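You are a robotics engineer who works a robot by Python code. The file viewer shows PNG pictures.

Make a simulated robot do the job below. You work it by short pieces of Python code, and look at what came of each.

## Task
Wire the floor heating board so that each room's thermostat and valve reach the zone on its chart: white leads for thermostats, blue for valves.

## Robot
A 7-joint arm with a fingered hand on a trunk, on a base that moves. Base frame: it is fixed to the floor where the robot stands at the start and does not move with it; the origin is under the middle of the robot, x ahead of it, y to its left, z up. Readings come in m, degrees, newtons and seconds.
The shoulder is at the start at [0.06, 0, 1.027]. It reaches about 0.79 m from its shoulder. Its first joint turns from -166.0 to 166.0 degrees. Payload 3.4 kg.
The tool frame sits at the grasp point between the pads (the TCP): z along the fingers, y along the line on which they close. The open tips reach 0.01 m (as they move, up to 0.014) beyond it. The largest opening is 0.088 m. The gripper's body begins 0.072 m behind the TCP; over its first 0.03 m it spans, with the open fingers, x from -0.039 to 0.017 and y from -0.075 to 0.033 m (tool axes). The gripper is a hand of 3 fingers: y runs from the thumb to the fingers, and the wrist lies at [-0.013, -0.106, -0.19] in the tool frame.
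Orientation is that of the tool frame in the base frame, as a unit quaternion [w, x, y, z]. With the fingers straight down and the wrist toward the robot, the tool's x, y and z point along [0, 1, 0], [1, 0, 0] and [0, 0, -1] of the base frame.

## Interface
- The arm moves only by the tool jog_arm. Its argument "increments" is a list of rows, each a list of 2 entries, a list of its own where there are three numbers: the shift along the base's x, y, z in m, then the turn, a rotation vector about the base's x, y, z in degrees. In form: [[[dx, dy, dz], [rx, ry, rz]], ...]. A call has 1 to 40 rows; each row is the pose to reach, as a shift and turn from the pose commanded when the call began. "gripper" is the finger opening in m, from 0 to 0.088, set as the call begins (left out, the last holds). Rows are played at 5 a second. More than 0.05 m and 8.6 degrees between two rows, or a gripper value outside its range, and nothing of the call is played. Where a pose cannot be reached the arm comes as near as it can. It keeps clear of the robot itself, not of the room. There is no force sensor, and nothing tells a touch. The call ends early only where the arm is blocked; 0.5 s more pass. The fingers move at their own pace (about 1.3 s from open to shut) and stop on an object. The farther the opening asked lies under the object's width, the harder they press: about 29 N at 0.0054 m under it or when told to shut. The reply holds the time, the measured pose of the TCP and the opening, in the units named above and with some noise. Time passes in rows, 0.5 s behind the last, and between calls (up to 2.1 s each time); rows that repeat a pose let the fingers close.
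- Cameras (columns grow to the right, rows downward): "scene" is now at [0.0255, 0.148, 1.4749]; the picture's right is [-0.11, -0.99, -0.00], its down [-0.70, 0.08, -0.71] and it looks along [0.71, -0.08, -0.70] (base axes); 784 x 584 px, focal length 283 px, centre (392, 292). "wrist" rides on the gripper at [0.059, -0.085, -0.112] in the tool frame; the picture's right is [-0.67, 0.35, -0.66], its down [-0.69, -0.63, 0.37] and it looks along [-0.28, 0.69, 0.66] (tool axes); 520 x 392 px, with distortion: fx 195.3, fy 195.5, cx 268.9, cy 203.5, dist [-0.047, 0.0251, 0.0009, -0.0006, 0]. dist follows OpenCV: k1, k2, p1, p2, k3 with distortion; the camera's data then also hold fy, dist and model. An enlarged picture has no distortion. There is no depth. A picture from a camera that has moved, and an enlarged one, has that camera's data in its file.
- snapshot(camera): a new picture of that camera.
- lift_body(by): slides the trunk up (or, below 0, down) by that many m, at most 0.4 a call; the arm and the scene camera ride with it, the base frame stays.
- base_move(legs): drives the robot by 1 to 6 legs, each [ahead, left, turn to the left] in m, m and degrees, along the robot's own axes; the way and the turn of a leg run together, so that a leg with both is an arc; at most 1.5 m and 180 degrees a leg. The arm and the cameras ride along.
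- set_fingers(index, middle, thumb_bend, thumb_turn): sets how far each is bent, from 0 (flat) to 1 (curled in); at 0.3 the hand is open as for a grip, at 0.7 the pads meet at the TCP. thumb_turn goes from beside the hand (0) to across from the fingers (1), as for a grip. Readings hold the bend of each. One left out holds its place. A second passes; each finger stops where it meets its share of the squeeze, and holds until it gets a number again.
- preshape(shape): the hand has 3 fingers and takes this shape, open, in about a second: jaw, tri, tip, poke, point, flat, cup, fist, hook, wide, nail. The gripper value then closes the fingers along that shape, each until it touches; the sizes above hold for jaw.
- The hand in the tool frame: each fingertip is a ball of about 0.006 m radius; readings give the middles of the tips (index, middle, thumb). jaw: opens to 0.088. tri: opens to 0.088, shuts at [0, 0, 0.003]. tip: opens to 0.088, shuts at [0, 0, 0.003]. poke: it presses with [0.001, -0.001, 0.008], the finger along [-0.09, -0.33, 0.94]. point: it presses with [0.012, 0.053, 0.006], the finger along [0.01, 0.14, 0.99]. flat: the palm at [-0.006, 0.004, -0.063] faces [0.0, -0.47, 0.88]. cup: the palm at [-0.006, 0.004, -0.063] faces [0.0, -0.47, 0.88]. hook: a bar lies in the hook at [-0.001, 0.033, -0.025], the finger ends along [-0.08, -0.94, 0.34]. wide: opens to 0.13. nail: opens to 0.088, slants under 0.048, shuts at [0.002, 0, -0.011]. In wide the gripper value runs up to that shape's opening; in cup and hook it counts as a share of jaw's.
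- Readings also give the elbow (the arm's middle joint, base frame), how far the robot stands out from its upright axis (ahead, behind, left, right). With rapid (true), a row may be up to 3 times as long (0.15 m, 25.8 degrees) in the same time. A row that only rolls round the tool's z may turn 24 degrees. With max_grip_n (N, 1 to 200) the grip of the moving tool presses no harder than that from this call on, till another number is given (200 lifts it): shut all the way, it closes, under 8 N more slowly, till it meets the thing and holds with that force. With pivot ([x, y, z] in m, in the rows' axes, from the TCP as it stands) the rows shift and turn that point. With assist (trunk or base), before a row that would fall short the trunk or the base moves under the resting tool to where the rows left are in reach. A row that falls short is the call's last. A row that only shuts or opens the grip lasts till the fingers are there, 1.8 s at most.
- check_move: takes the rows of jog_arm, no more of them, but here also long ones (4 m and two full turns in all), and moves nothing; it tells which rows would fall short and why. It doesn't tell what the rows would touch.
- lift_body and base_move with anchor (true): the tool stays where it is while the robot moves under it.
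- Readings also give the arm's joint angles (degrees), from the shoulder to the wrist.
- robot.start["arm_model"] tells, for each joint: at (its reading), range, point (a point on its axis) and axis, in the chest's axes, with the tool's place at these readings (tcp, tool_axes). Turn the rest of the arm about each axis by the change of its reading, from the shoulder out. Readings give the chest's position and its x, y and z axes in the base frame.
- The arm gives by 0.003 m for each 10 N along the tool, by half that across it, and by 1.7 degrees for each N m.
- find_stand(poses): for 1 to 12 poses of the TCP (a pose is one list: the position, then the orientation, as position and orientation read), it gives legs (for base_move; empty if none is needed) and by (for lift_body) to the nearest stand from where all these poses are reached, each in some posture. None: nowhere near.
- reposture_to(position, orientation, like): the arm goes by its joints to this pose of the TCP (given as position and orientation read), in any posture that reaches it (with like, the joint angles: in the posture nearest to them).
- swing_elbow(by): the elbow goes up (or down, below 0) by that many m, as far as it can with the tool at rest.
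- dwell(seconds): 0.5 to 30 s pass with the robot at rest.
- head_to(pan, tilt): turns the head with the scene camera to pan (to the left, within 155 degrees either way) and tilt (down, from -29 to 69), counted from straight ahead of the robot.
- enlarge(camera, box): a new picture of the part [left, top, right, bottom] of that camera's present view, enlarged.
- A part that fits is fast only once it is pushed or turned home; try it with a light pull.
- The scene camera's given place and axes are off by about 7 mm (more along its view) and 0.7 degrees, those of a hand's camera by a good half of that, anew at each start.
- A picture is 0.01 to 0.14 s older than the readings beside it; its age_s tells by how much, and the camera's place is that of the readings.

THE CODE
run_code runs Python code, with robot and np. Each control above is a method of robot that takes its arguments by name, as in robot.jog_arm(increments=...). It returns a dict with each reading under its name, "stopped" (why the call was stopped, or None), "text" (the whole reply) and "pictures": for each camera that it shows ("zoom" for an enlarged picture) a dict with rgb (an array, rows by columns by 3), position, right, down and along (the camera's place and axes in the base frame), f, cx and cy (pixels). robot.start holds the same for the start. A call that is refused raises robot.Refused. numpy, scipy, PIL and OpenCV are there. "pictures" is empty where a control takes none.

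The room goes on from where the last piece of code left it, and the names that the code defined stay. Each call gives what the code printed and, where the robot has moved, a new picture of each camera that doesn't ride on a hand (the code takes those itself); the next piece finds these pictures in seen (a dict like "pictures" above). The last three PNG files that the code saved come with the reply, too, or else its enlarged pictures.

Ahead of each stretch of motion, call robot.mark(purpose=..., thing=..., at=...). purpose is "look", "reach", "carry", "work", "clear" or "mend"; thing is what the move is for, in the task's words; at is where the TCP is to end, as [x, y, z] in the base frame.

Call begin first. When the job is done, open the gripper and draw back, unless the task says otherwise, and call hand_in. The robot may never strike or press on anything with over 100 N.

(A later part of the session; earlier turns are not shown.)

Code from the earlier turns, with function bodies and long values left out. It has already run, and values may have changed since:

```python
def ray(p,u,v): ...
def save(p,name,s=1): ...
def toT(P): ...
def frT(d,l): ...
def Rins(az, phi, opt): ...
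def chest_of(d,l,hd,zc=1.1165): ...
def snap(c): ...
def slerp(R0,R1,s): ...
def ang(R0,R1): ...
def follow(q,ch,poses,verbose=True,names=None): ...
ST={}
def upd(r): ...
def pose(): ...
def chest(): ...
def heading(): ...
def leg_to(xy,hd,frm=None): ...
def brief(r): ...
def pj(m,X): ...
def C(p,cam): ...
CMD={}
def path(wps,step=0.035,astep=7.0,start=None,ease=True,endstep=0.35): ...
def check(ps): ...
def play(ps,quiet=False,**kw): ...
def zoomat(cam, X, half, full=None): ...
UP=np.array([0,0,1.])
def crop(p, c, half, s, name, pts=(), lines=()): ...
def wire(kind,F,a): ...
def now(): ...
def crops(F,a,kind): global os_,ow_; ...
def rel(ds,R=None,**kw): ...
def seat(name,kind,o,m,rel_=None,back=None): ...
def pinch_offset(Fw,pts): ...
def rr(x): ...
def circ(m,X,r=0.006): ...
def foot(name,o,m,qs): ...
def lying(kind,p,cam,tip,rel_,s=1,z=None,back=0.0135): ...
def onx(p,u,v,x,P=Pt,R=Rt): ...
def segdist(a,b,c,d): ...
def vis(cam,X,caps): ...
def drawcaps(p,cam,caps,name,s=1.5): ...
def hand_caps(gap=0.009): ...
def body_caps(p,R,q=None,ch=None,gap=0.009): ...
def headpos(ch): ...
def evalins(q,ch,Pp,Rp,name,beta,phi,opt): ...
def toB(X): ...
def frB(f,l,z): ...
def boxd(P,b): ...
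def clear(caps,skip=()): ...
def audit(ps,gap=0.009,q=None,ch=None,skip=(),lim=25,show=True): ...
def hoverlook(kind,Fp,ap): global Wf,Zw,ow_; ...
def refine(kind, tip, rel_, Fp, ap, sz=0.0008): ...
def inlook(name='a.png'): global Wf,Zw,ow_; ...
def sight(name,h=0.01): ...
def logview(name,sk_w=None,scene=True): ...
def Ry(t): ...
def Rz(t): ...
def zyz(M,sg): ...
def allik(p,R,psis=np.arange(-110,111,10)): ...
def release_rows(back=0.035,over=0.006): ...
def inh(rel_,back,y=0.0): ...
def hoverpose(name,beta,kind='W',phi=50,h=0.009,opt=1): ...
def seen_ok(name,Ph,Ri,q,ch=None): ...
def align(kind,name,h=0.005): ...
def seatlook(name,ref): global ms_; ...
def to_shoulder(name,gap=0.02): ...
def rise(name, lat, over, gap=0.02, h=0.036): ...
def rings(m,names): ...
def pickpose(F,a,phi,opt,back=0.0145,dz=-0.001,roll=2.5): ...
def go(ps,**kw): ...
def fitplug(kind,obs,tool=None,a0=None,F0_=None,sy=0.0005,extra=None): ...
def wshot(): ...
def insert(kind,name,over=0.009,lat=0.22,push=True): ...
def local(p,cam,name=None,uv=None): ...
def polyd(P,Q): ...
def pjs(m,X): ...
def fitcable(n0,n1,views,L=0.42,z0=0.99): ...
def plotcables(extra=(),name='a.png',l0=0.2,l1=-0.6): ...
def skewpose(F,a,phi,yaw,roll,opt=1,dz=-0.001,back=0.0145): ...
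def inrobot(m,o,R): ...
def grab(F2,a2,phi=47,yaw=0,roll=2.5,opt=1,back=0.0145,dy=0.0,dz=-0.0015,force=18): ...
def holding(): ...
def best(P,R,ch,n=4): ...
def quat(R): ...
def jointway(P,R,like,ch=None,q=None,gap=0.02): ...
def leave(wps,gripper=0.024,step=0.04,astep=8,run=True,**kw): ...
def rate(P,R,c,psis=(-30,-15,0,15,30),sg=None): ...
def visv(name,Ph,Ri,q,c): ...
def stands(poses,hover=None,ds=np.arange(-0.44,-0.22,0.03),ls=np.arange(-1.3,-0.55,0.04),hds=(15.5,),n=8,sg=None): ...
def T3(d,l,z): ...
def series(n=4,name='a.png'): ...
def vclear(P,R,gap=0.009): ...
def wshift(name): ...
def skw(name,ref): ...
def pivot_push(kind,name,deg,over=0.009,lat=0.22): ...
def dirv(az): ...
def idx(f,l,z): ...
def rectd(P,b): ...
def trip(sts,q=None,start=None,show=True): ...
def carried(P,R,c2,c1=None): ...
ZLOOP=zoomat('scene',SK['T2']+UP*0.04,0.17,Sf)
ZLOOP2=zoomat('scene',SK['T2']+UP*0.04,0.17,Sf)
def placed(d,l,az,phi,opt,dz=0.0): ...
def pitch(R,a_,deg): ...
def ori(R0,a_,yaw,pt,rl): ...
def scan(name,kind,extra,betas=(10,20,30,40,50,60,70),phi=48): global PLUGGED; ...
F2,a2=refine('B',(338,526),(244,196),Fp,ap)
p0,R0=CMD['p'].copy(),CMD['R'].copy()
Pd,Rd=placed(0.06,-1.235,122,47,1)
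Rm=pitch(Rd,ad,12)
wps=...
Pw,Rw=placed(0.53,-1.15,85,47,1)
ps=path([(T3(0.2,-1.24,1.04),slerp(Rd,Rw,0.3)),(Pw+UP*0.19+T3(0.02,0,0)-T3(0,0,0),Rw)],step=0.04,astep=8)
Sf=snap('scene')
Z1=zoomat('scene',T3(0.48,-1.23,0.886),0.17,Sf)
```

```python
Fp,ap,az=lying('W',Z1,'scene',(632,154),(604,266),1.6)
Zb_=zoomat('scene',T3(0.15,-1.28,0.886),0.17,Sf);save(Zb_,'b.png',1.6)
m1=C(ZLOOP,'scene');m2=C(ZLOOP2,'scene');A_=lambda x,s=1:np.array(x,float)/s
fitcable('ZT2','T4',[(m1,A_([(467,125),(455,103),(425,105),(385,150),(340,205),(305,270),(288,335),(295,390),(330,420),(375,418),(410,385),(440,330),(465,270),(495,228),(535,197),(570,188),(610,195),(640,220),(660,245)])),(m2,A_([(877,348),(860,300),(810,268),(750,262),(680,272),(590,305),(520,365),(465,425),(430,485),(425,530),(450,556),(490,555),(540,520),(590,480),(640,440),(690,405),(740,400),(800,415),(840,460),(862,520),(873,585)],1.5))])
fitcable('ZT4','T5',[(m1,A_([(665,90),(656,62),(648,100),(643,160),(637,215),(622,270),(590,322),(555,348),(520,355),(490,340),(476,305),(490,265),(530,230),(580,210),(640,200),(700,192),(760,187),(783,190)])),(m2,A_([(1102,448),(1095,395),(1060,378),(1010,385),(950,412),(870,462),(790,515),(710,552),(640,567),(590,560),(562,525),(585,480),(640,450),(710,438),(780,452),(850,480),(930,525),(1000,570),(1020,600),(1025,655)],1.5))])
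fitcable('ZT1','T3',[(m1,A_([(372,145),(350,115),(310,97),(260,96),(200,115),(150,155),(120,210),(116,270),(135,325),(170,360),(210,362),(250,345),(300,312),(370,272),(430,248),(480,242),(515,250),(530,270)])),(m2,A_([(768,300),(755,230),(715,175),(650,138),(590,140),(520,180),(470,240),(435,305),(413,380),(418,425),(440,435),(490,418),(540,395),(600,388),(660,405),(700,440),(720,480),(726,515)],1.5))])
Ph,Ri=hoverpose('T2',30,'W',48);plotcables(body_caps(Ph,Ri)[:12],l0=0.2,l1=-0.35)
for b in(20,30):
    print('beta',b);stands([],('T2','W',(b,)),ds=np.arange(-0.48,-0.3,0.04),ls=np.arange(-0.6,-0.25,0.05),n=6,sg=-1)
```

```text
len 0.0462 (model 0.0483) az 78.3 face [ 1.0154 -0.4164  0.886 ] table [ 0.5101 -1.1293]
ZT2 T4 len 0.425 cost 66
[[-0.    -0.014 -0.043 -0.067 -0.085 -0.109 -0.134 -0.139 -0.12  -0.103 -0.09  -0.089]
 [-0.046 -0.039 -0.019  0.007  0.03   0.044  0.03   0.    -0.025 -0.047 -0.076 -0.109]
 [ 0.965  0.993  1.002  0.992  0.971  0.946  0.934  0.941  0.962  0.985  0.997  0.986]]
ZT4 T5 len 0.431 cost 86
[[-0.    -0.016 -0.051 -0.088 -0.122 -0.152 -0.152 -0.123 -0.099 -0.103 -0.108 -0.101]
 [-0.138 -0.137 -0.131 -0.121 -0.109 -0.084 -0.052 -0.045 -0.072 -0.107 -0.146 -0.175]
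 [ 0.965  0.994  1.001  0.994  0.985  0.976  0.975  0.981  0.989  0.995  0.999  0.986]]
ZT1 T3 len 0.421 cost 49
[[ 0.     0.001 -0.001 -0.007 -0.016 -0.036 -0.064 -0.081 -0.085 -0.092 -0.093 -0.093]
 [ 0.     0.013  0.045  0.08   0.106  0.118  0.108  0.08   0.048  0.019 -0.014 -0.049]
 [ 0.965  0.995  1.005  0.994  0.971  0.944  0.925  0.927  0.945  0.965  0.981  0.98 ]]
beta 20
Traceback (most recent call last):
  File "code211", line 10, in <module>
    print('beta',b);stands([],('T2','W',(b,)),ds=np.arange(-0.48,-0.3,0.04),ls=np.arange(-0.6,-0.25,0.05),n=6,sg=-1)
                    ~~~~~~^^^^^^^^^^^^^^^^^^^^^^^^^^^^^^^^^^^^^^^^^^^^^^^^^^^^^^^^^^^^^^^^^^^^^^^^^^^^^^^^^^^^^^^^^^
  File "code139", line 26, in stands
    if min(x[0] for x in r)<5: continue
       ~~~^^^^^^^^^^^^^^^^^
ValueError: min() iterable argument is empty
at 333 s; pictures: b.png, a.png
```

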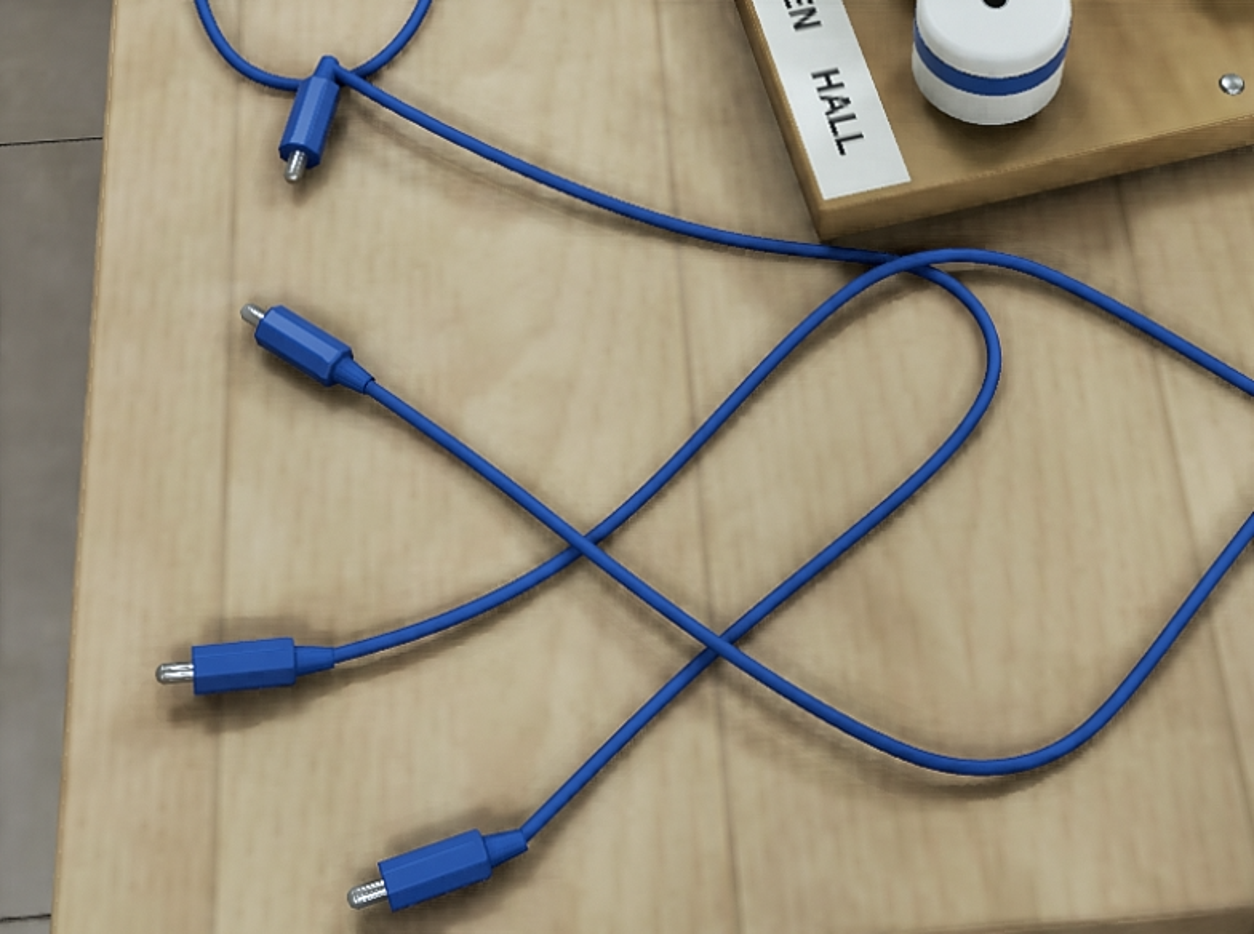

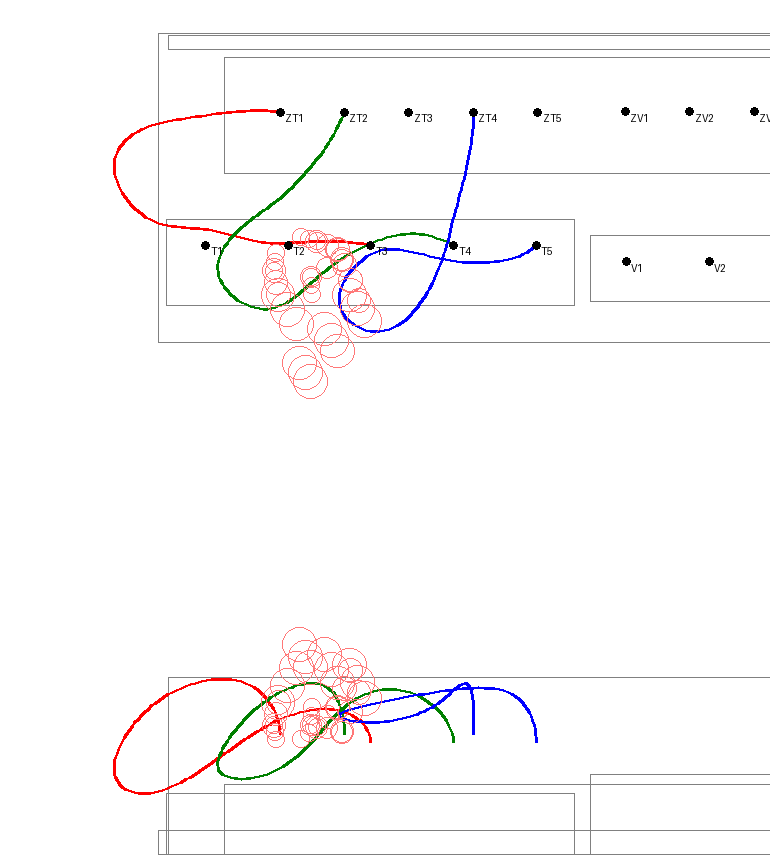

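```python
import types
r=robot.snapshot(camera='scene')
from PIL import Image
Image.fromarray(r['pictures']['scene']['rgb']).resize((1568,1168),Image.LANCZOS).save('a.png')
print(r['text'])
```

```text
ray (p, u, v)
onz (p, u, v, z)
proj (p, X)
tri (obs)
save (p, name, s=1)
meta (p)
zoom (cam, box)
ortho (p, z, x0, x1, y0, y1, res=0.001, grid=0.1, R=array([[1., 0.],
       [0., 1.]]), o=array([0., 0.]))
rod (a, t)
fk (q)
toT (P)
frT (d, l)
Rpick (az, phi, opt)
Rins (az, phi, opt)
ik (p, R, q0, it=60, center=0.0)
chest_of (d, l, hd, zc=1.1165)
quat (R)
Rq (q)
snap (c)
margin (q)
slerp (R0, R1, s)
ang (R0, R1)
follow (q, ch, poses, verbose=True, names=None)
T3 (d, l, z)
upd (r)
pose ()
chest ()
heading ()
leg_to (xy, hd, frm=None)
brief (r)
least_squares (fun, x0, jac='2-point', bounds=(-inf, inf), method='trf', ftol=1e-08, xtol=1e-08, gtol=1e-08, x_scale=None, loss='linear', f_scale=1.0, diff_step=None, tr_solver=None, tr_options=None, jac_sparsity=None, max_nfev=None, verbose=0, args=(), kwargs=None, callback=None, workers=None)
blob (p, u, v, r=9, dark=True)
addobs (vid, cam, p, d, r=9, refine=True)
sc (d, s)
corr (m, e, e2=None)
pj (m, X)
sockets (b)
ba (verbose=True)
C (p, cam)
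auto (vid, cam, p, names=None, r=None, tol=None)
T2 (a, ua, b, ub, sa=1, sb=1)
sync ()
path (wps, step=0.035, astep=7.0, start=None, ease=True, endstep=0.35)
rows_of (ps)
check (ps)
play (ps, quiet=False, **kw)
dirv (az)
zoomat (cam, X, half, full=None)
mark_img (p, cam, pts, name, s=2, lines=())
map_coordinates (input, coordinates, output=None, order=3, mode='constant', cval=0.0, prefilter=True)
gaussian_filter (input, sigma, order=0, output=None, mode='reflect', cval=0.0, truncate=4.0, *, radius=None, axes=None)
edge_circle (p, c, r, angs, w=8)
rr (x)
_sockets (b)
orth (M)
camtool (m, p, R)
toolpose (m)
inhand (Zp, u, v, y)
look (X, hw=0.045, hs=0.07)
crop (p, c, half, s, name, pts=(), lines=())
spos (kind)
unc (o, q)
local (p, cam, name=None, uv=None)
fitplug (kind, obs, tool=None, a0=None, F0_=None, sy=0.0005, extra=None)
wire (kind, F, a)
overlay (ms, kind, F, a, name='c.png', extra=())
now ()
aligned (kind, F, a, TP, target, h)
heldworld (TP)
crops (F, a, kind)
measure (kind, name, s=None, w=None, sk_s=None, sk_w=None, ref_s=None, ref_w=None, sy=0.0005, show=True, extra=None)
rel (ds, R=None, **kw)
both (F, a, name='c.png', hs=110, hw=170)
look2 (X, hw=0.045, hs=0.07)
seat (name, kind, o, m, rel_=None, back=None)
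pinch_offset (Fw, pts)
circ (m, X, r=0.006)
foot (name, o, m, qs)
lying (kind, p, cam, tip, rel_, s=1, z=None, back=0.0135)
pickpose (F, a, phi, opt, back=0.0145, dz=-0.001, roll=2.5)
onx (p, u, v, x, P=array([ 0.2213, -0.3373,  1.1821]), R=array([[ 0.0014,  1.    ,  0.0042],
       [ 1.    , -0.0014, -0.0014],
       [-0.0014,  0.0042, -1.    ]]))
hand_caps (gap=0.009)
body_caps (p, R, q=None, ch=None, gap=0.009)
segdist (a, b, c, d)
vis (cam, X, caps)
drawcaps (p, cam, caps, name, s=1.5)
_hc (gap=0.009)
headpos (ch)
evalins (q, ch, Pp, Rp, name, beta, phi, opt)
toB (X)
frB (f, l, z)
boxd (P, b)
clear (caps, skip=())
audit (ps, gap=0.009, q=None, ch=None, skip=(), lim=25, show=True)
hoverlook (kind, Fp, ap)
refine (kind, tip, rel_, Fp, ap, sz=0.0008)
inlook (name='a.png')
sight (name, h=0.01)
logview (name, sk_w=None, scene=True)
insert (kind, name, over=0.009, lat=0.22, push=True)
Ry (t)
Rz (t)
zyz (M, sg)
allik (p, R, psis=array([-110, -100,  -90,  -80,  -70,  -60,  -50,  -40,  -30,  -20,  -10,    0,   10,   20,   30,   40,   50,   60,   70,   80,   90,  100,  110]))
release_rows (back=0.035, over=0.006)
inh (rel_, back, y=0.0)
hoverpose (name, beta, kind='W', phi=50, h=0.009, opt=1)
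seen_ok (name, Ph, Ri, q, ch=None)
align (kind, name, h=0.005)
seatlook (name, ref)
to_shoulder (name, gap=0.02)
rise (name, lat, over, gap=0.02, h=0.036)
rings (m, names)
go (ps, **kw)
_fp (kind, obs, tool=None, a0=None, F0_=None, sy=0.0005, extra=None)
wshot ()
_local (p, cam, name=None, uv=None)
polyd (P, Q)
pjs (m, X)
fitcable (n0, n1, views, L=0.42, z0=0.99)
plotcables (extra=(), name='a.png', l0=0.2, l1=-0.6)
skewpose (F, a, phi, yaw, roll, opt=1, dz=-0.001, back=0.0145)
inrobot (m, o, R)
holding ()
best (P, R, ch, n=4)
jointway (P, R, like, ch=None, q=None, gap=0.02)
leave (wps, gripper=0.024, step=0.04, astep=8, run=True, **kw)
rate (P, R, c, psis=(-30, -15, 0, 15, 30), sg=None)
visv (name, Ph, Ri, q, c)
stands (poses, hover=None, ds=array([-0.44, -0.41, -0.38, -0.35, -0.32, -0.29, -0.26, -0.23]), ls=array([-1.3 , -1.26, -1.22, -1.18, -1.14, -1.1 , -1.06, -1.02, -0.98, -0.94, -0.9 , -0.86, -0.82, -0.78, -0.74, -0.7 , -0.66, -0.62, -0.58]), hds=(15.5,), n=8, sg=None)
series (n=4, name='a.png')
vclear (P, R, gap=0.009)
wshift (name)
skw (name, ref)
pivot_push (kind, name, deg, over=0.009, lat=0.22)
idx (f, l, z)
A_ (x, s=1)
rectd (P, b)
trip (sts, q=None, start=None, show=True)
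carried (P, R, c2, c1=None)
placed (d, l, az, phi, opt, dz=0.0)
pitch (R, a_, deg)
ori (R0, a_, yaw, pt, rl)
scan (name, kind, extra, betas=(10, 20, 30, 40, 50, 60, 70), phi=48)
taken
at 333 s; pictures: a.png
```

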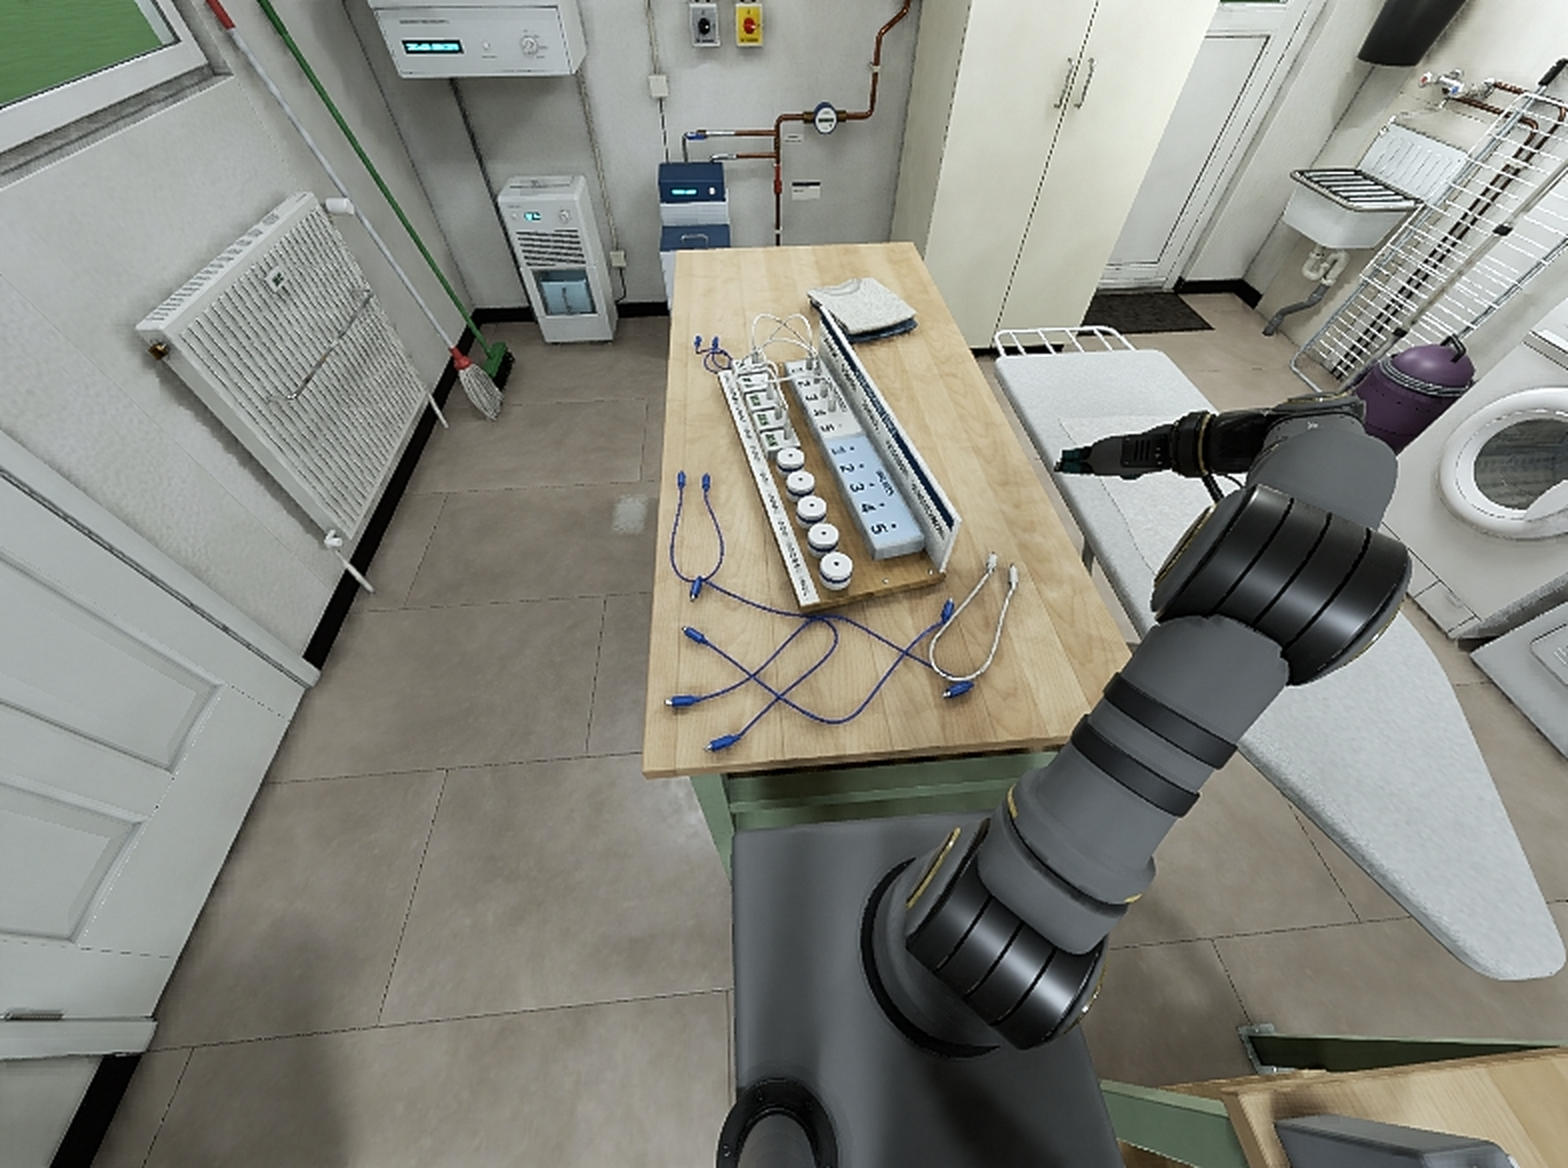

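```python
print(Fp,ap,toT(Fp))
Pp,Rp=pickpose(Fp,ap,47,1)
print(Pp,Rp, CMD)
ps=path([(Pp+UP*0.03,Rp)],step=0.04,astep=8)
Q=audit(ps+[(Pp,Rp)],gap=0.024)
print(check(ps+[(Pp,Rp)]))
Z1=zoomat('scene',Fp-0.02*ap,0.09);m=C(Z1,'scene');crop(Z1,(392,292),200,2,'a.png',lines=[[pj(m,X) for X in L] for L in wire('W',Fp,ap)])
for b in (10,20,30,40):
    Ph,Ri=hoverpose('T2',b,'W',48);print(b,{k:v for k,v in clear(body_caps(Ph-UP*0.027,Ri),skip=('T2',)).items() if v[0]<20})
```

```text
[ 1.0154 -0.4164  0.886 ] [0.2028 0.9792 0.    ] [ 0.5101 -1.1293]
[ 1.0122 -0.4324  0.8874] [[-0.1775 -0.9783  0.1071]
 [-0.7101  0.2026  0.6743]
 [-0.6813  0.0436 -0.7307]] {'p': array([ 1.0598, -0.4273,  1.0784]), 'R': array([[ 0.104 , -0.9823, -0.1557],
       [-0.7245, -0.1821,  0.6648],
       [-0.6813,  0.0436, -0.7307]])}
rows 7 end q [ 37.  43.  -1. 104. -86. -47. -14.] err 0.0000 margin 37 max dq 8 min|q6| 47 {'sign': (23.6, 'finger', 5), 'table': (-1.3, 'tip', 6)}
every row is in reach
fingertips at the last pose, as now bent (base frame): [[0.996, -0.427, 0.888], [1.013, -0.455, 0.923], [1.032, -0.434, 0.886]]
10 {'therm': (5.6, 'tip'), 'plugT3': (16.0, 'finger')}
20 {'therm': (5.6, 'tip'), 'plugT3': (11.6, 'finger')}
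30 {'therm': (5.6, 'tip'), 'plugT3': (8.2, 'mid')}
40 {'therm': (5.6, 'tip'), 'plugT3': (3.3, 'mid')}
at 333 s; pictures: scene, a.png
```

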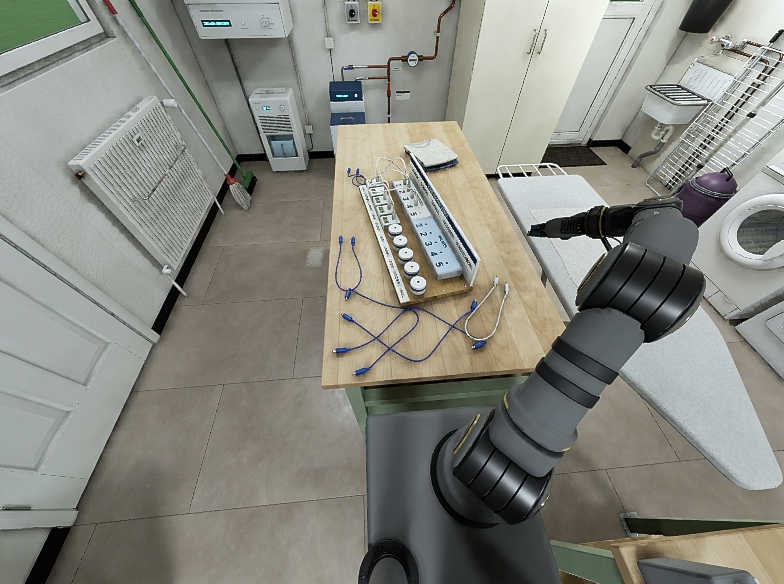

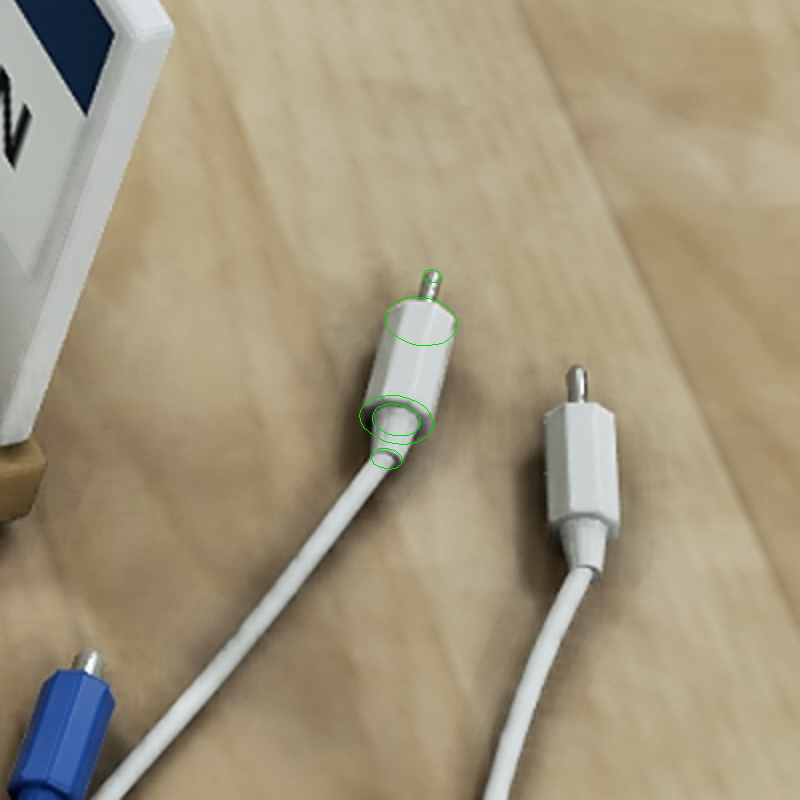

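```python
robot.mark(purpose='reach',thing='white lead for the KITCHEN thermostat',at=[float(x) for x in Pp])
go(ps,gripper=0.022)
hoverlook('W',Fp,ap)
```

```text
t 334.3 rows 6 stop None pos [ 1.0119 -0.4344  0.9191] err mm [-0.3 -2.   1.7] deg 0.3 gap 0.0203 q [41.1, 38.2, 3.3, 105.6, -90.7, -44.6, -10.0]
at 334 s; pictures: scene, a.png
```

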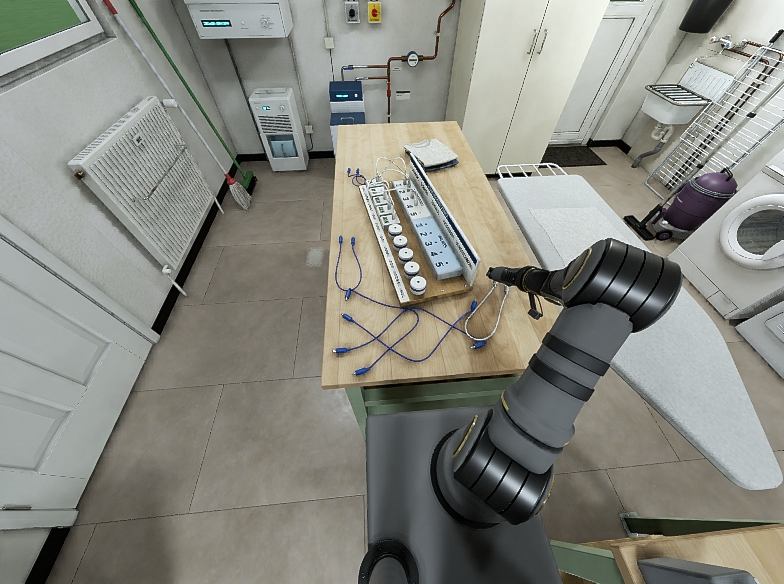

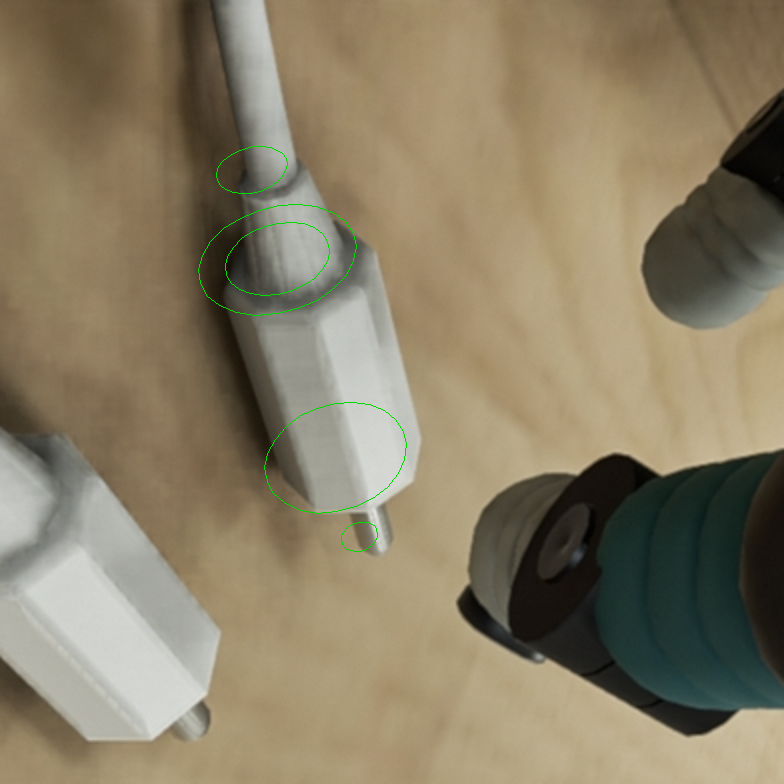

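```python
F2,a2=refine('W',(376,538),(271,176),Fp,ap)
grab(F2,a2,dz=-0.002,force=16)
print(holding())
```

```text
shift mm [-0.6243  1.123   1.0965] daz 0.3 res [-0.2  0.  -0.2 -0.1 -0.5  0.9  1.4  0.2]
t 335.5 rows 4 stop None pos [ 1.0123 -0.4295  0.8904] err mm [0.7 1.8 2.9] deg 0.5 gap 0.0204 q [42.9, 43.9, 5.4, 103.0, -88.9, -43.5, -14.4]
t 337.3 rows 3 stop None pos [ 1.0122 -0.4292  0.89  ] err mm [0.6 2.1 2.5] deg 0.6 gap 0.0055 q [42.9, 44.0, 5.4, 102.9, -88.9, -43.5, -14.4]
[[0.001, 0.0078, 0.0044], [-0.0063, -0.004, -0.0469], [-0.0009, -0.0113, 0.003]]
tips apart 0.0191 [0.001  0.0078 0.0044] [-0.0009 -0.0113  0.003 ]
True
at 337 s; pictures: scene, a.png
```

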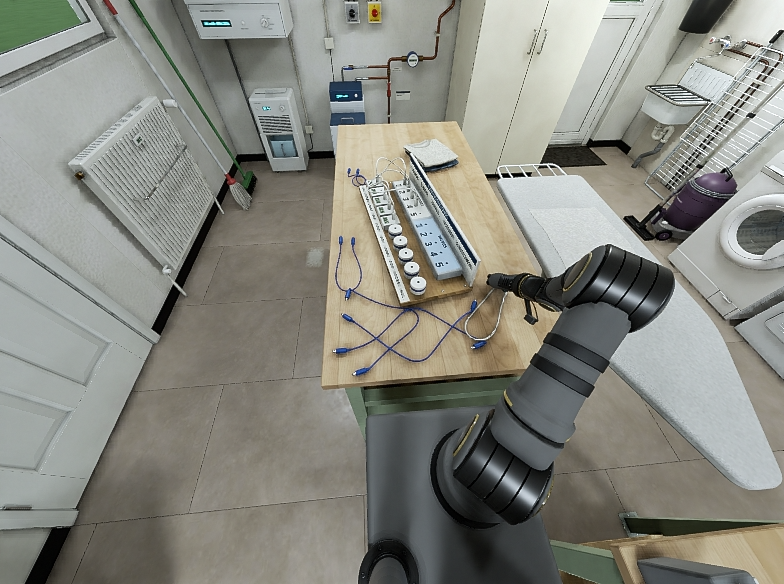

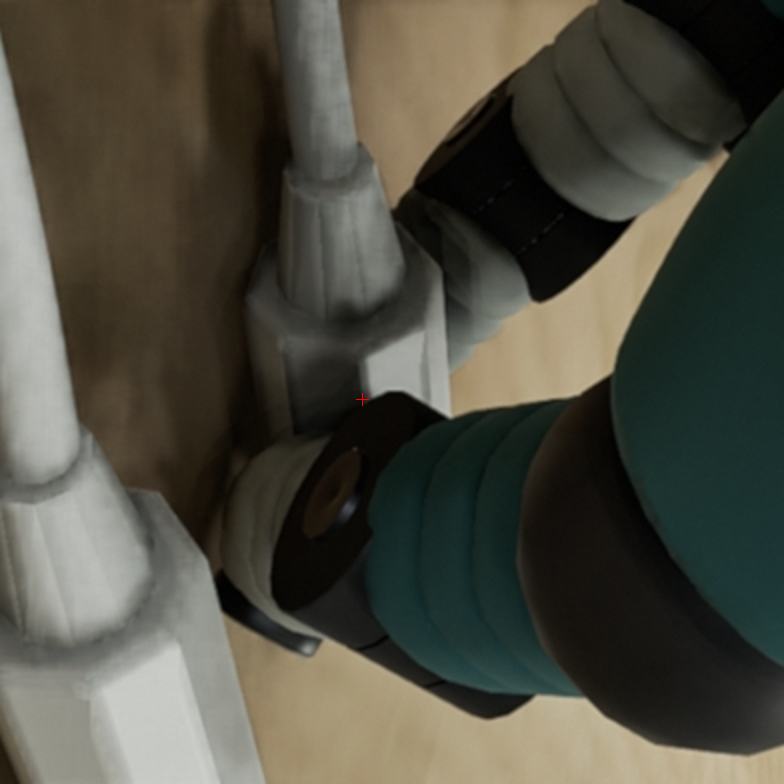

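```python
inh((327,165),(342,295),y=-0.0015)
hs=[hoverpose('T2',b,'W',48) for b in (20,30)]
Pl,Rl=placed(0.15,-0.375,90,47,1)
o=stands([(Pl,Rl)],('T2','W',(20,25,30)),ds=np.arange(-0.48,-0.22,0.04),ls=np.arange(-0.75,-0.25,0.05),n=12)
ch=chest()
for (d,l,z) in((0.5,-1.22,1.42),(0.42,-1.2,1.42)):
    Rh=Rins(105.5+36,48,1);print([(round(m),psi,np.round(q)) for m,psi,q in best(T3(d,l,z),Rh,ch)])
```

```text
len 0.0115 phi 46.4 off -0.0002 behind back 0.0120
22 -0.24 -0.4 15.5 [22] (31, 30, np.float64(6.7))
20 -0.24 -0.45 15.5 [25] (20, 30, np.float64(5.9))
19 -0.28 -0.45 15.5 [19] (26, 30, np.float64(6.6))
18 -0.24 -0.35 15.5 [18] (43, 30, np.float64(7.5))
17 -0.28 -0.5 15.5 [19] (17, 30, np.float64(5.1))
16 -0.28 -0.4 15.5 [16] (37, 30, np.float64(7.3))
15 -0.32 -0.5 15.5 [15] (25, 30, np.float64(5.6))
14 -0.24 -0.3 15.5 [14] (56, 30, np.float64(8.3))
12 -0.28 -0.35 15.5 [12] (48, 30, np.float64(8.0))
12 -0.32 -0.45 15.5 [12] (33, 30, np.float64(7.3))
8 -0.32 -0.4 15.5 [8] (43, 30, np.float64(8.0))
7 -0.28 -0.3 15.5 [7] (62, 30, np.float64(8.8))
[(52, np.int64(30), array([-56., -17., -75.,  64.,  -2.,  63.,  44.])), (51, np.int64(20), array([-51., -11., -78.,  64.,   9.,  64.,  38.])), (51, np.int64(40), array([-61., -23., -72.,  64., -13.,  64.,  49.])), (50, np.int64(10), array([-43.,  -6., -79.,  64.,  20.,  65.,  33.]))]
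[(55, np.int64(20), array([-37., -14., -48.,  72.,  -5.,  60.,  55.])), (55, np.int64(10), array([-13., -10., -33.,  72.,   6.,  60.,  49.])), (54, np.int64(30), array([-51., -19., -54.,  72., -17.,  61.,  61.])), (54, np.int64(0), array([28., -8., -0., 72., 18., 61., 43.]))]
at 337 s; pictures: none, as the robot has not moved
```

```python
print([j['range'] for j in robot.start['arm_model']['joints']] if isinstance(robot.start['arm_model'],dict) and 'joints' in robot.start['arm_model'] else robot.start['arm_model'])
c2=chest_of(-0.26,-0.42,15.5,1.1067)
for b in (25,30):
    Ph,Ri=hoverpose('T2',b,'W',48)
    for sg in (1,-1):
        m_,q_=rate(Ph,Ri,c2,sg=sg);print(b,sg,round(m_),None if q_ is None else np.round(q_))
for sg in (1,-1):
    m_,q_=rate(Pl,Rl,c2,sg=sg);print('pick',sg,round(m_),None if q_ is None else np.round(q_))
P0,R0=CMD['p'].copy(),CMD['R'].copy()
Rh=Rins(105.5+36,48,1)
print(ang(R0,Rh))
wps=[(P0+UP*0.03,R0),(T3(0.52,-1.2,1.05),slerp(R0,Rh,0.15)),(T3(0.52,-1.24,1.25),slerp(R0,Rh,0.55)),(T3(0.48,-1.22,1.42),Rh)]
ps=path(wps,step=0.035,astep=8);Q=audit(ps);print(np.round(Q[::3]))
```

```text
{'at': [-51.71, -62.52, -53.02, 75.45, -45.92, 96.97, -26.48], 'range': [[-164.0, 164.0], [-84.0, 118.0], [-147.0, 147.0], [2.0, 147.0], [-164.0, 164.0], [-115.0, 115.0], [-172.0, 172.0]], 'point': [[0.0609, 0.0002, -0.1532], [0.061, 0.0002, 0.0003], [0.0181, -0.0542, 0.0364], [-0.0546, -0.1906, 0.1389], [-0.0165, -0.2553, 0.2124], [0.1179, -0.3489, 0.3459], [0.16, -0.349, 0.29]], 'axis': [[-0.001, -0.0002, -1.0], [-0.7849, 0.6196, 0.0007], [-0.5493, -0.6962, 0.4621], [-0.2429, 0.6622, 0.7089], [0.636, -0.4431, 0.6318], [0.3572, 0.8948, 0.2679], [0.6018, -0.0011, -0.7986]], 'slides': [False, False, False, False, False, False, False], 'tcp': [0.2238, -0.3364, 0.1561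], 'tool_axes': [[0.0012, 1.0, -0.0005], [1.0, -0.0012, 0.0], [0.0, -0.0005, -1.0]]}
25 1 26 [ 54.  26.   0. 121. 111.  39. -82.]
25 -1 26 [ 54.  26.   0. 121. -69. -39.  98.]
30 1 29 [ 55.  28.   0. 118. 103.  42. -79.]
30 -1 29 [ 55.  28.   0. 118. -77. -42. 101.]
pick 1 20 [  9.  54.   0.  83.  26.  95. 146.]
pick -1 13 [  -4.   55.  -18.   83. -143.  -99.  -42.]
135.4596915606992
rows 21 end q [154. -36.  58.  67. -90. -93. 172.] err 0.1175 margin 0 max dq 60 min|q6| 44 {'sign': (23.9, 'finger', 0), 'table': (18.3, 'tip', 0)}
[[  42.   41.    5.  104.  -91.  -44.  -11.]
 [  43.   24.    0.  111.  -97.  -50.   11.]
 [  44.   10.   -4.  113. -103.  -56.   40.]
 [  45.   -1.   -7.  110. -109.  -57.   76.]
 [  47.   -6.   -5.  101. -118.  -57.  114.]
 [  53.   -8.    3.   90. -129.  -58.  153.]
 [ 147.  -33.   59.   75.  -95.  -88.  172.]]
at 337 s; pictures: none, as the robot has not moved
```

```python
for hz in (60,75,90,105):
  for (d,l) in ((0.48,-1.22),):
    Rh=Rins(105.5+hz,48,1)
    wps=[(P0+UP*0.03,R0),(T3(0.52,-1.2,1.05),slerp(R0,Rh,0.2)),(T3(0.52,-1.24,1.25),slerp(R0,Rh,0.6)),(T3(d,l,1.41),Rh)]
    ps=path(wps,step=0.035,astep=8);print(hz,end=' ');Q=audit(ps)
for st in ((-0.26,-0.42),(-0.3,-0.42),(-0.26,-0.38)):
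    trip([(-0.26,-1.65,68),(*st,15.5)],q=Q[-1])
```

```text
60 rows 19 end q [  1.  24. -81.  52. -95. -98. 172.] err 0.0623 margin 0 max dq 32 min|q6| 44 {'sign': (23.9, 'finger', 0), 'table': (17.9, 'tip', 0)}
75 rows 19 end q [  39.   34.  -39.   21.  -92. -106.  172.] err 0.0788 margin 0 max dq 13 min|q6| 44 {'sign': (23.9, 'finger', 0), 'table': (17.2, 'tip', 0)}
90 rows 18 end q [  48.   44.  -57.    5.  -55. -113.  172.] err 0.0670 margin 0 max dq 30 min|q6| 44 {'sign': (23.9, 'finger', 0), 'table': (17.9, 'tip', 0)}
105 rows 18 end q [  38.   42.  -62.   21.  -52. -115.  167.] err 0.0987 margin 0 max dq 18 min|q6| 44 {'sign': (23.9, 'finger', 0), 'table': (17.5, 'tip', 0)}
[[-0.157, 0.548, -37.509], [0.563, 1.143, -52.5]] {'table1': 0.032, 'table2': 0.036, 'cupboard': 0.159, 'pole': 0.334}
[[-0.157, 0.548, -37.509], [0.525, 1.161, -52.5]] {'table1': 0.032, 'table2': 0.036, 'cupboard': 0.159, 'pole': 0.334}
[[-0.157, 0.548, -37.509], [0.581, 1.18, -52.5]] {'table1': 0.032, 'table2': 0.036, 'cupboard': 0.159, 'pole': 0.334}
at 337 s; pictures: none, as the robot has not moved
```

```python
a0_=a2.copy()
res=[]
for yaw in (-60,-40,-20,0,20,40):
  for pt in (60,40,20,0,-20,-40,-60):
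    Rh=Rz(np.radians(yaw))@pitch(R0,a0_,pt)
    wps=[(P0+UP*0.03,R0),(T3(0.52,-1.2,1.05),slerp(R0,Rh,0.2)),(T3(0.52,-1.24,1.25),slerp(R0,Rh,0.6)),(T3(0.48,-1.22,1.41),Rh)]
    o=follow(np.array(ST['joint angles']),chest(),wps,verbose=False)
    res.append((round(min(x[3] for x in o)),yaw,pt,round(max(x[2] for x in o),4),np.round(o[-1][0]),np.round(Rh@R0.T@a0_,2)))
for r_ in sorted(res,key=lambda x:-x[0])[:14]: print(r_)
```

```text
(33, 0, 20, np.float64(0.0), array([  47.,   -6.,    1.,   77., -119.,  -71.,   48.]), array([0.19, 0.92, 0.34]))
(29, -20, 20, np.float64(0.0), array([  55.,  -16.,   15.,   86., -133.,  -51.,   66.]), array([0.49, 0.8 , 0.34]))
(29, 0, 40, np.float64(0.0), array([ 49., -15.,   1.,  98., -99., -61.,  17.]), array([0.15, 0.75, 0.64]))
(29, 20, 40, np.float64(0.0), array([ 51.,  -0.,  -2.,  83., -95., -86.,  13.]), array([-0.11,  0.76,  0.64]))
(28, 20, 60, np.float64(0.0), array([ 53.,  -2.,  -0.,  97., -79., -87., -12.]), array([-0.07,  0.49,  0.87]))
(25, -20, 40, np.float64(0.0), array([  51.,  -25.,   12.,  105., -107.,  -34.,   29.]), array([0.4 , 0.65, 0.64]))
(24, 0, 60, np.float64(0.0), array([ 49., -17.,   1., 112., -75., -62., -18.]), array([0.1 , 0.49, 0.87]))
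(24, 0, 0, np.float64(0.0), array([  40.,   11.,   -4.,   46., -129.,  -91.,   74.]), array([ 0.2 ,  0.98, -0.  ]))
(22, 20, 20, np.float64(0.0), array([  48.,    9.,   -3.,   60., -109.,  -93.,   40.]), array([-0.14,  0.93,  0.34]))
(21, -40, 40, np.float64(0.0), array([  76.,  -35.,   36.,  105., -125.,  -22.,   61.]), array([0.6 , 0.48, 0.64]))
(19, -60, 40, np.float64(0.0), array([ 109.,  -56.,   49.,   97., -130.,  -33.,   91.]), array([0.73, 0.24, 0.64]))
(19, -40, 20, np.float64(0.0), array([  81.,  -25.,   39.,   87., -145.,  -44.,   91.]), array([0.73, 0.59, 0.34]))
(19, -20, 60, np.float64(0.0), array([ 47., -27.,   9., 119., -62., -34., -28.]), array([0.26, 0.43, 0.87]))
(18, -60, 20, np.float64(0.0), array([ 111.,  -41.,   53.,   80., -143.,  -51.,  110.]), array([0.89, 0.3 , 0.34]))
at 337 s; pictures: none, as the robot has not moved
```

```python
Rh=Rz(np.radians(-5))@pitch(R0,a0_,28)
wps=[(P0+UP*0.03,R0),(T3(0.52,-1.19,1.05),slerp(R0,Rh,0.3)),(T3(0.52,-1.235,1.22),slerp(R0,Rh,0.7)),(T3(0.49,-1.235,1.37),Rh),(T3(0.41,-1.23,1.44),Rh)]
ps=path(wps,step=0.032,astep=8,endstep=0.2);Q=audit(ps)
robot.mark(purpose='carry',thing='white lead for the KITCHEN thermostat',at=[float(x) for x in hoverpose('T2',28,'W',48)[0]])
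go(ps);print(holding());inlook('b.png')
save(snap('scene'),'a.png',2)
```

```text
rows 21 end q [  57.  -23.   15.   90. -116.  -60.   49.] err 0.0000 margin 28 max dq 6 min|q6| 44 {'sign': (23.9, 'finger', 0), 'table': (16.8, 'tip', 0)}
t 342.7 rows 21 stop None pos [ 0.9478 -0.5408  1.4406] err mm [ 1.9 -0.6  0.6] deg 0.4 gap 0.0048 q [50.0, -21.3, 10.7, 89.0, -119.3, -57.8, 50.5]
tips apart 0.0214 [0.0006 0.0094 0.004 ] [-0.0008 -0.012   0.0034]
True
at 344 s; pictures: scene, b.png, a.png
```

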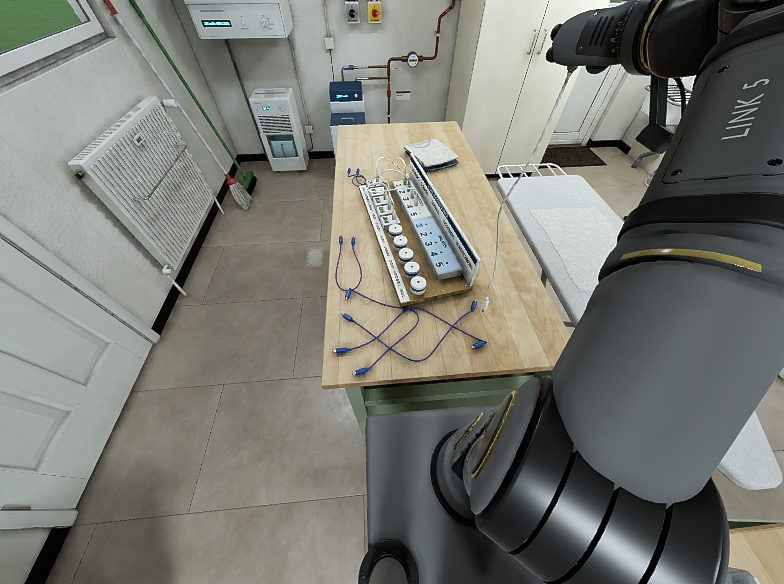

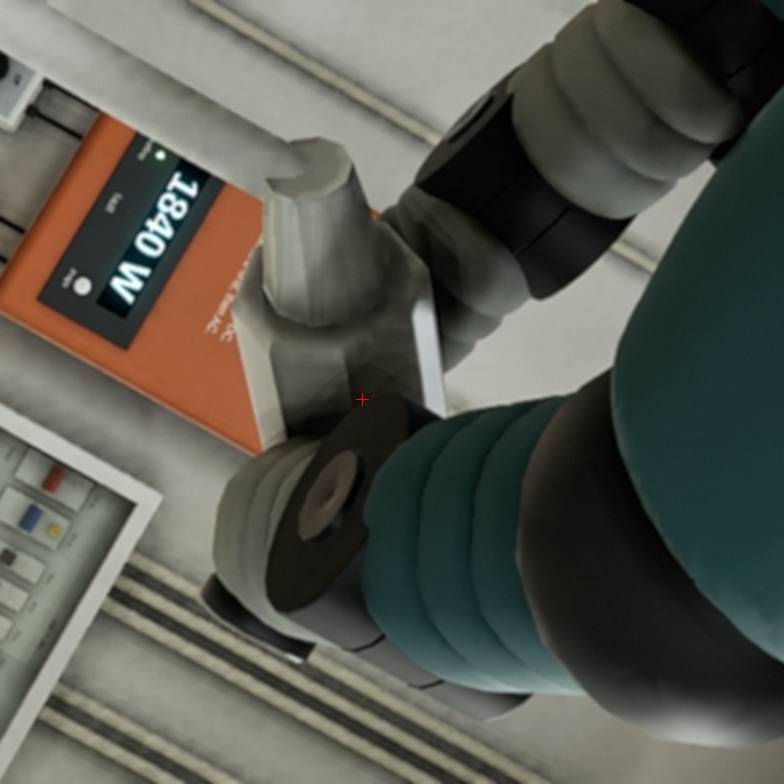

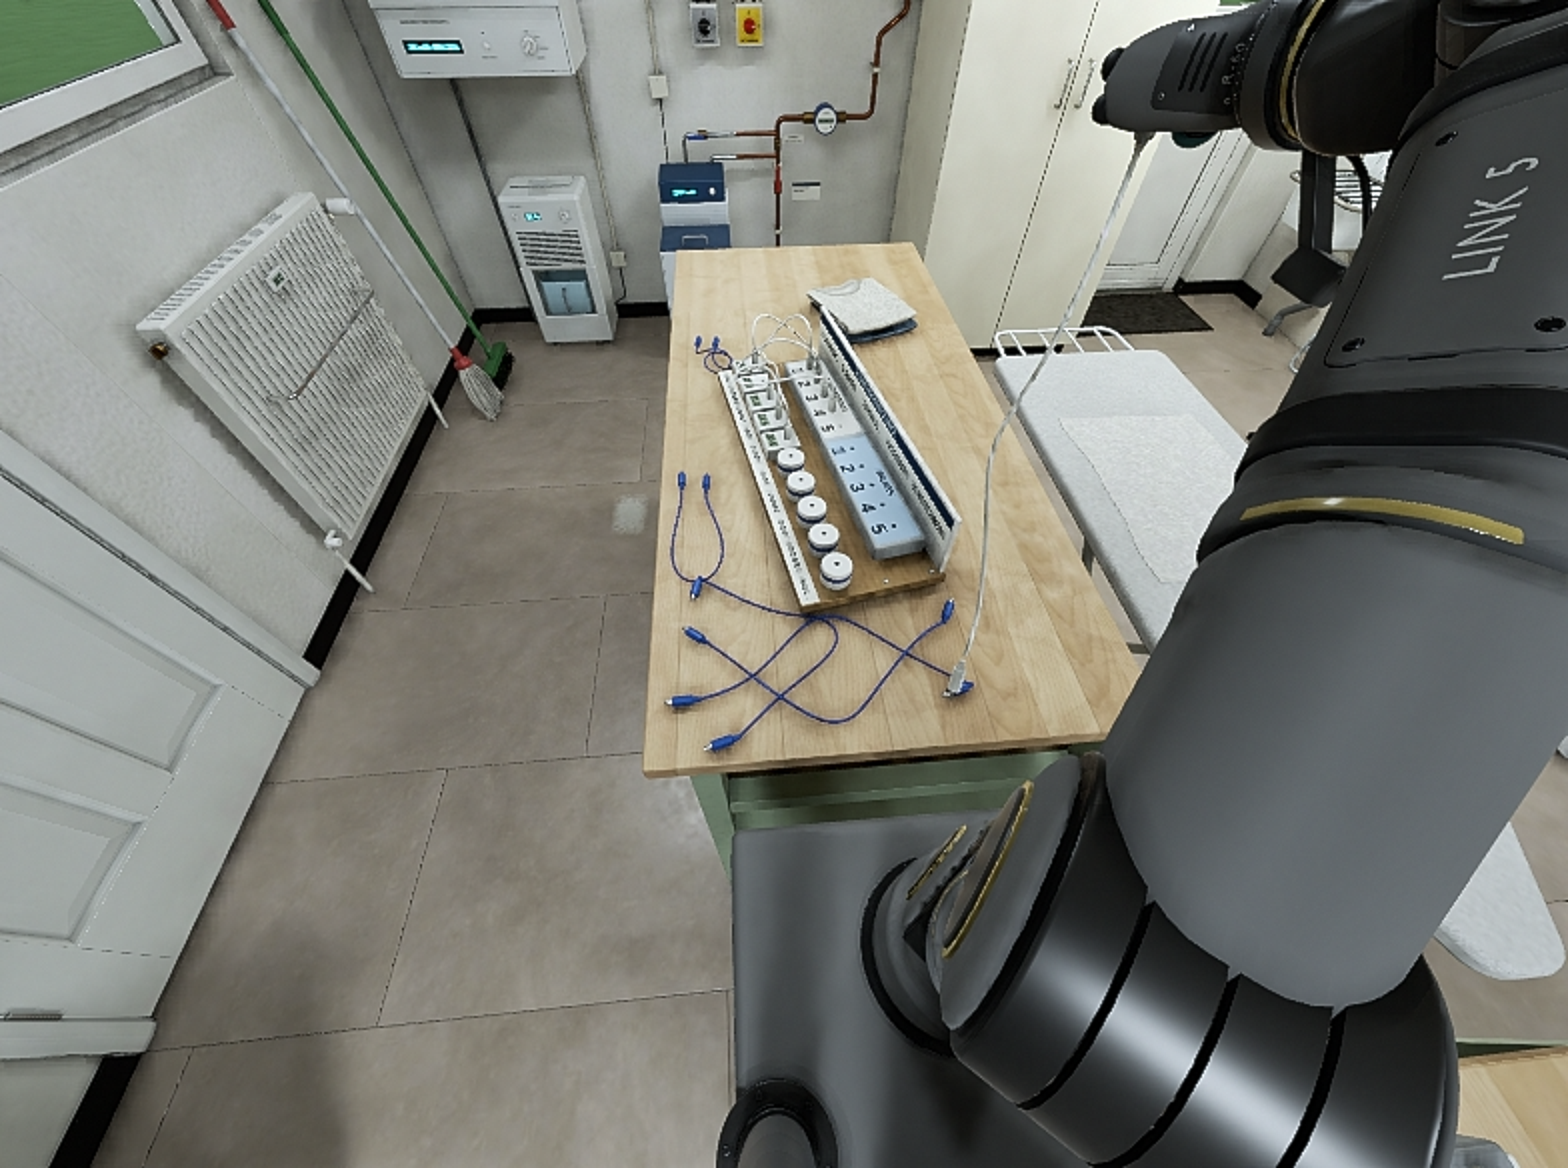

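```python
inh((308,166),(332,295),y=-0.0015)
S_=snap('scene');m=C(S_,'scene');o_,d_=ray(m,477,347);P_=pose()[0]
t=((P_-o_)[:2]@d_[:2])/(d_[:2]@d_[:2]);print('free tip approx',o_+t*d_,toT(o_+t*d_))
def handway(sts,P=None):
    P=pose()[0] if P is None else P;c=chest();loc=c[1].T@(P-c[0]);o,h=c[0][:2],heading()
    for d,l,hd in sts:
        lg=leg_to(frT(d,l),hd,(o,h));out=[]
        for s in np.linspace(0,1,7):
            th=np.radians(lg[2]*s);a_=np.radians(h)+th/2;oo=o+Rz(a_)[:2,:2]@np.array(lg[:2])*s*np.sinc(th/2/np.pi)
            out.append(toT(oo+Rz(np.radians(h)+th)[:2,:2]@loc[:2]))
        print(np.round(out,2).tolist());o,h=frT(d,l),hd
sts=[(-0.26,-1.65,68),(-0.27,-0.36,15.5)]
legs=trip(sts);handway(sts)
```

```text
len 0.0113 phi 49.4 off -0.0000 behind back 0.0117
free tip approx [ 1.     -0.5627  0.7125] [ 0.4561 -1.2662]
[[-0.157, 0.546, -37.509], [0.581, 1.204, -52.5]] {'table1': 0.032, 'table2': 0.038, 'cupboard': 0.159, 'pole': 0.354}
[[0.41, -1.23], [0.37, -1.27], [0.32, -1.3], [0.27, -1.32], [0.21, -1.34], [0.16, -1.36], [0.1, -1.37]]
[[0.1, -1.37], [0.06, -1.22], [0.03, -1.07], [0.04, -0.91], [0.06, -0.76], [0.11, -0.61], [0.18, -0.47]]
at 346 s; pictures: none, as the robot has not moved
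```

```python
r=upd(robot.base_move(legs=legs));brief(r);print(toT(chest()[0]),holding())
r=upd(robot.head_to(pan=-18,tilt=45));now();inlook('b.png');S_=snap('scene');save(S_,'a.png',2);print(toT(CMD['p']),CMD['p'])
```

```text
t 358.0 stop None pos [0.5118, 0.1302, 1.4408] gap 0.0048 q [50.0, -21.2, 10.7, 89.0, -119.3, -57.6, 50.4] chest [0.049, 0.1147, 1.1064] hd 16.3
tips apart 0.0214 [0.0006 0.0094 0.004 ] [-0.0008 -0.012   0.0034]
[-0.2785 -0.3587] True
[ 0.1708 -0.4664] [0.5108 0.1314 1.4379]
at 361 s; pictures: scene, b.png, a.png
```

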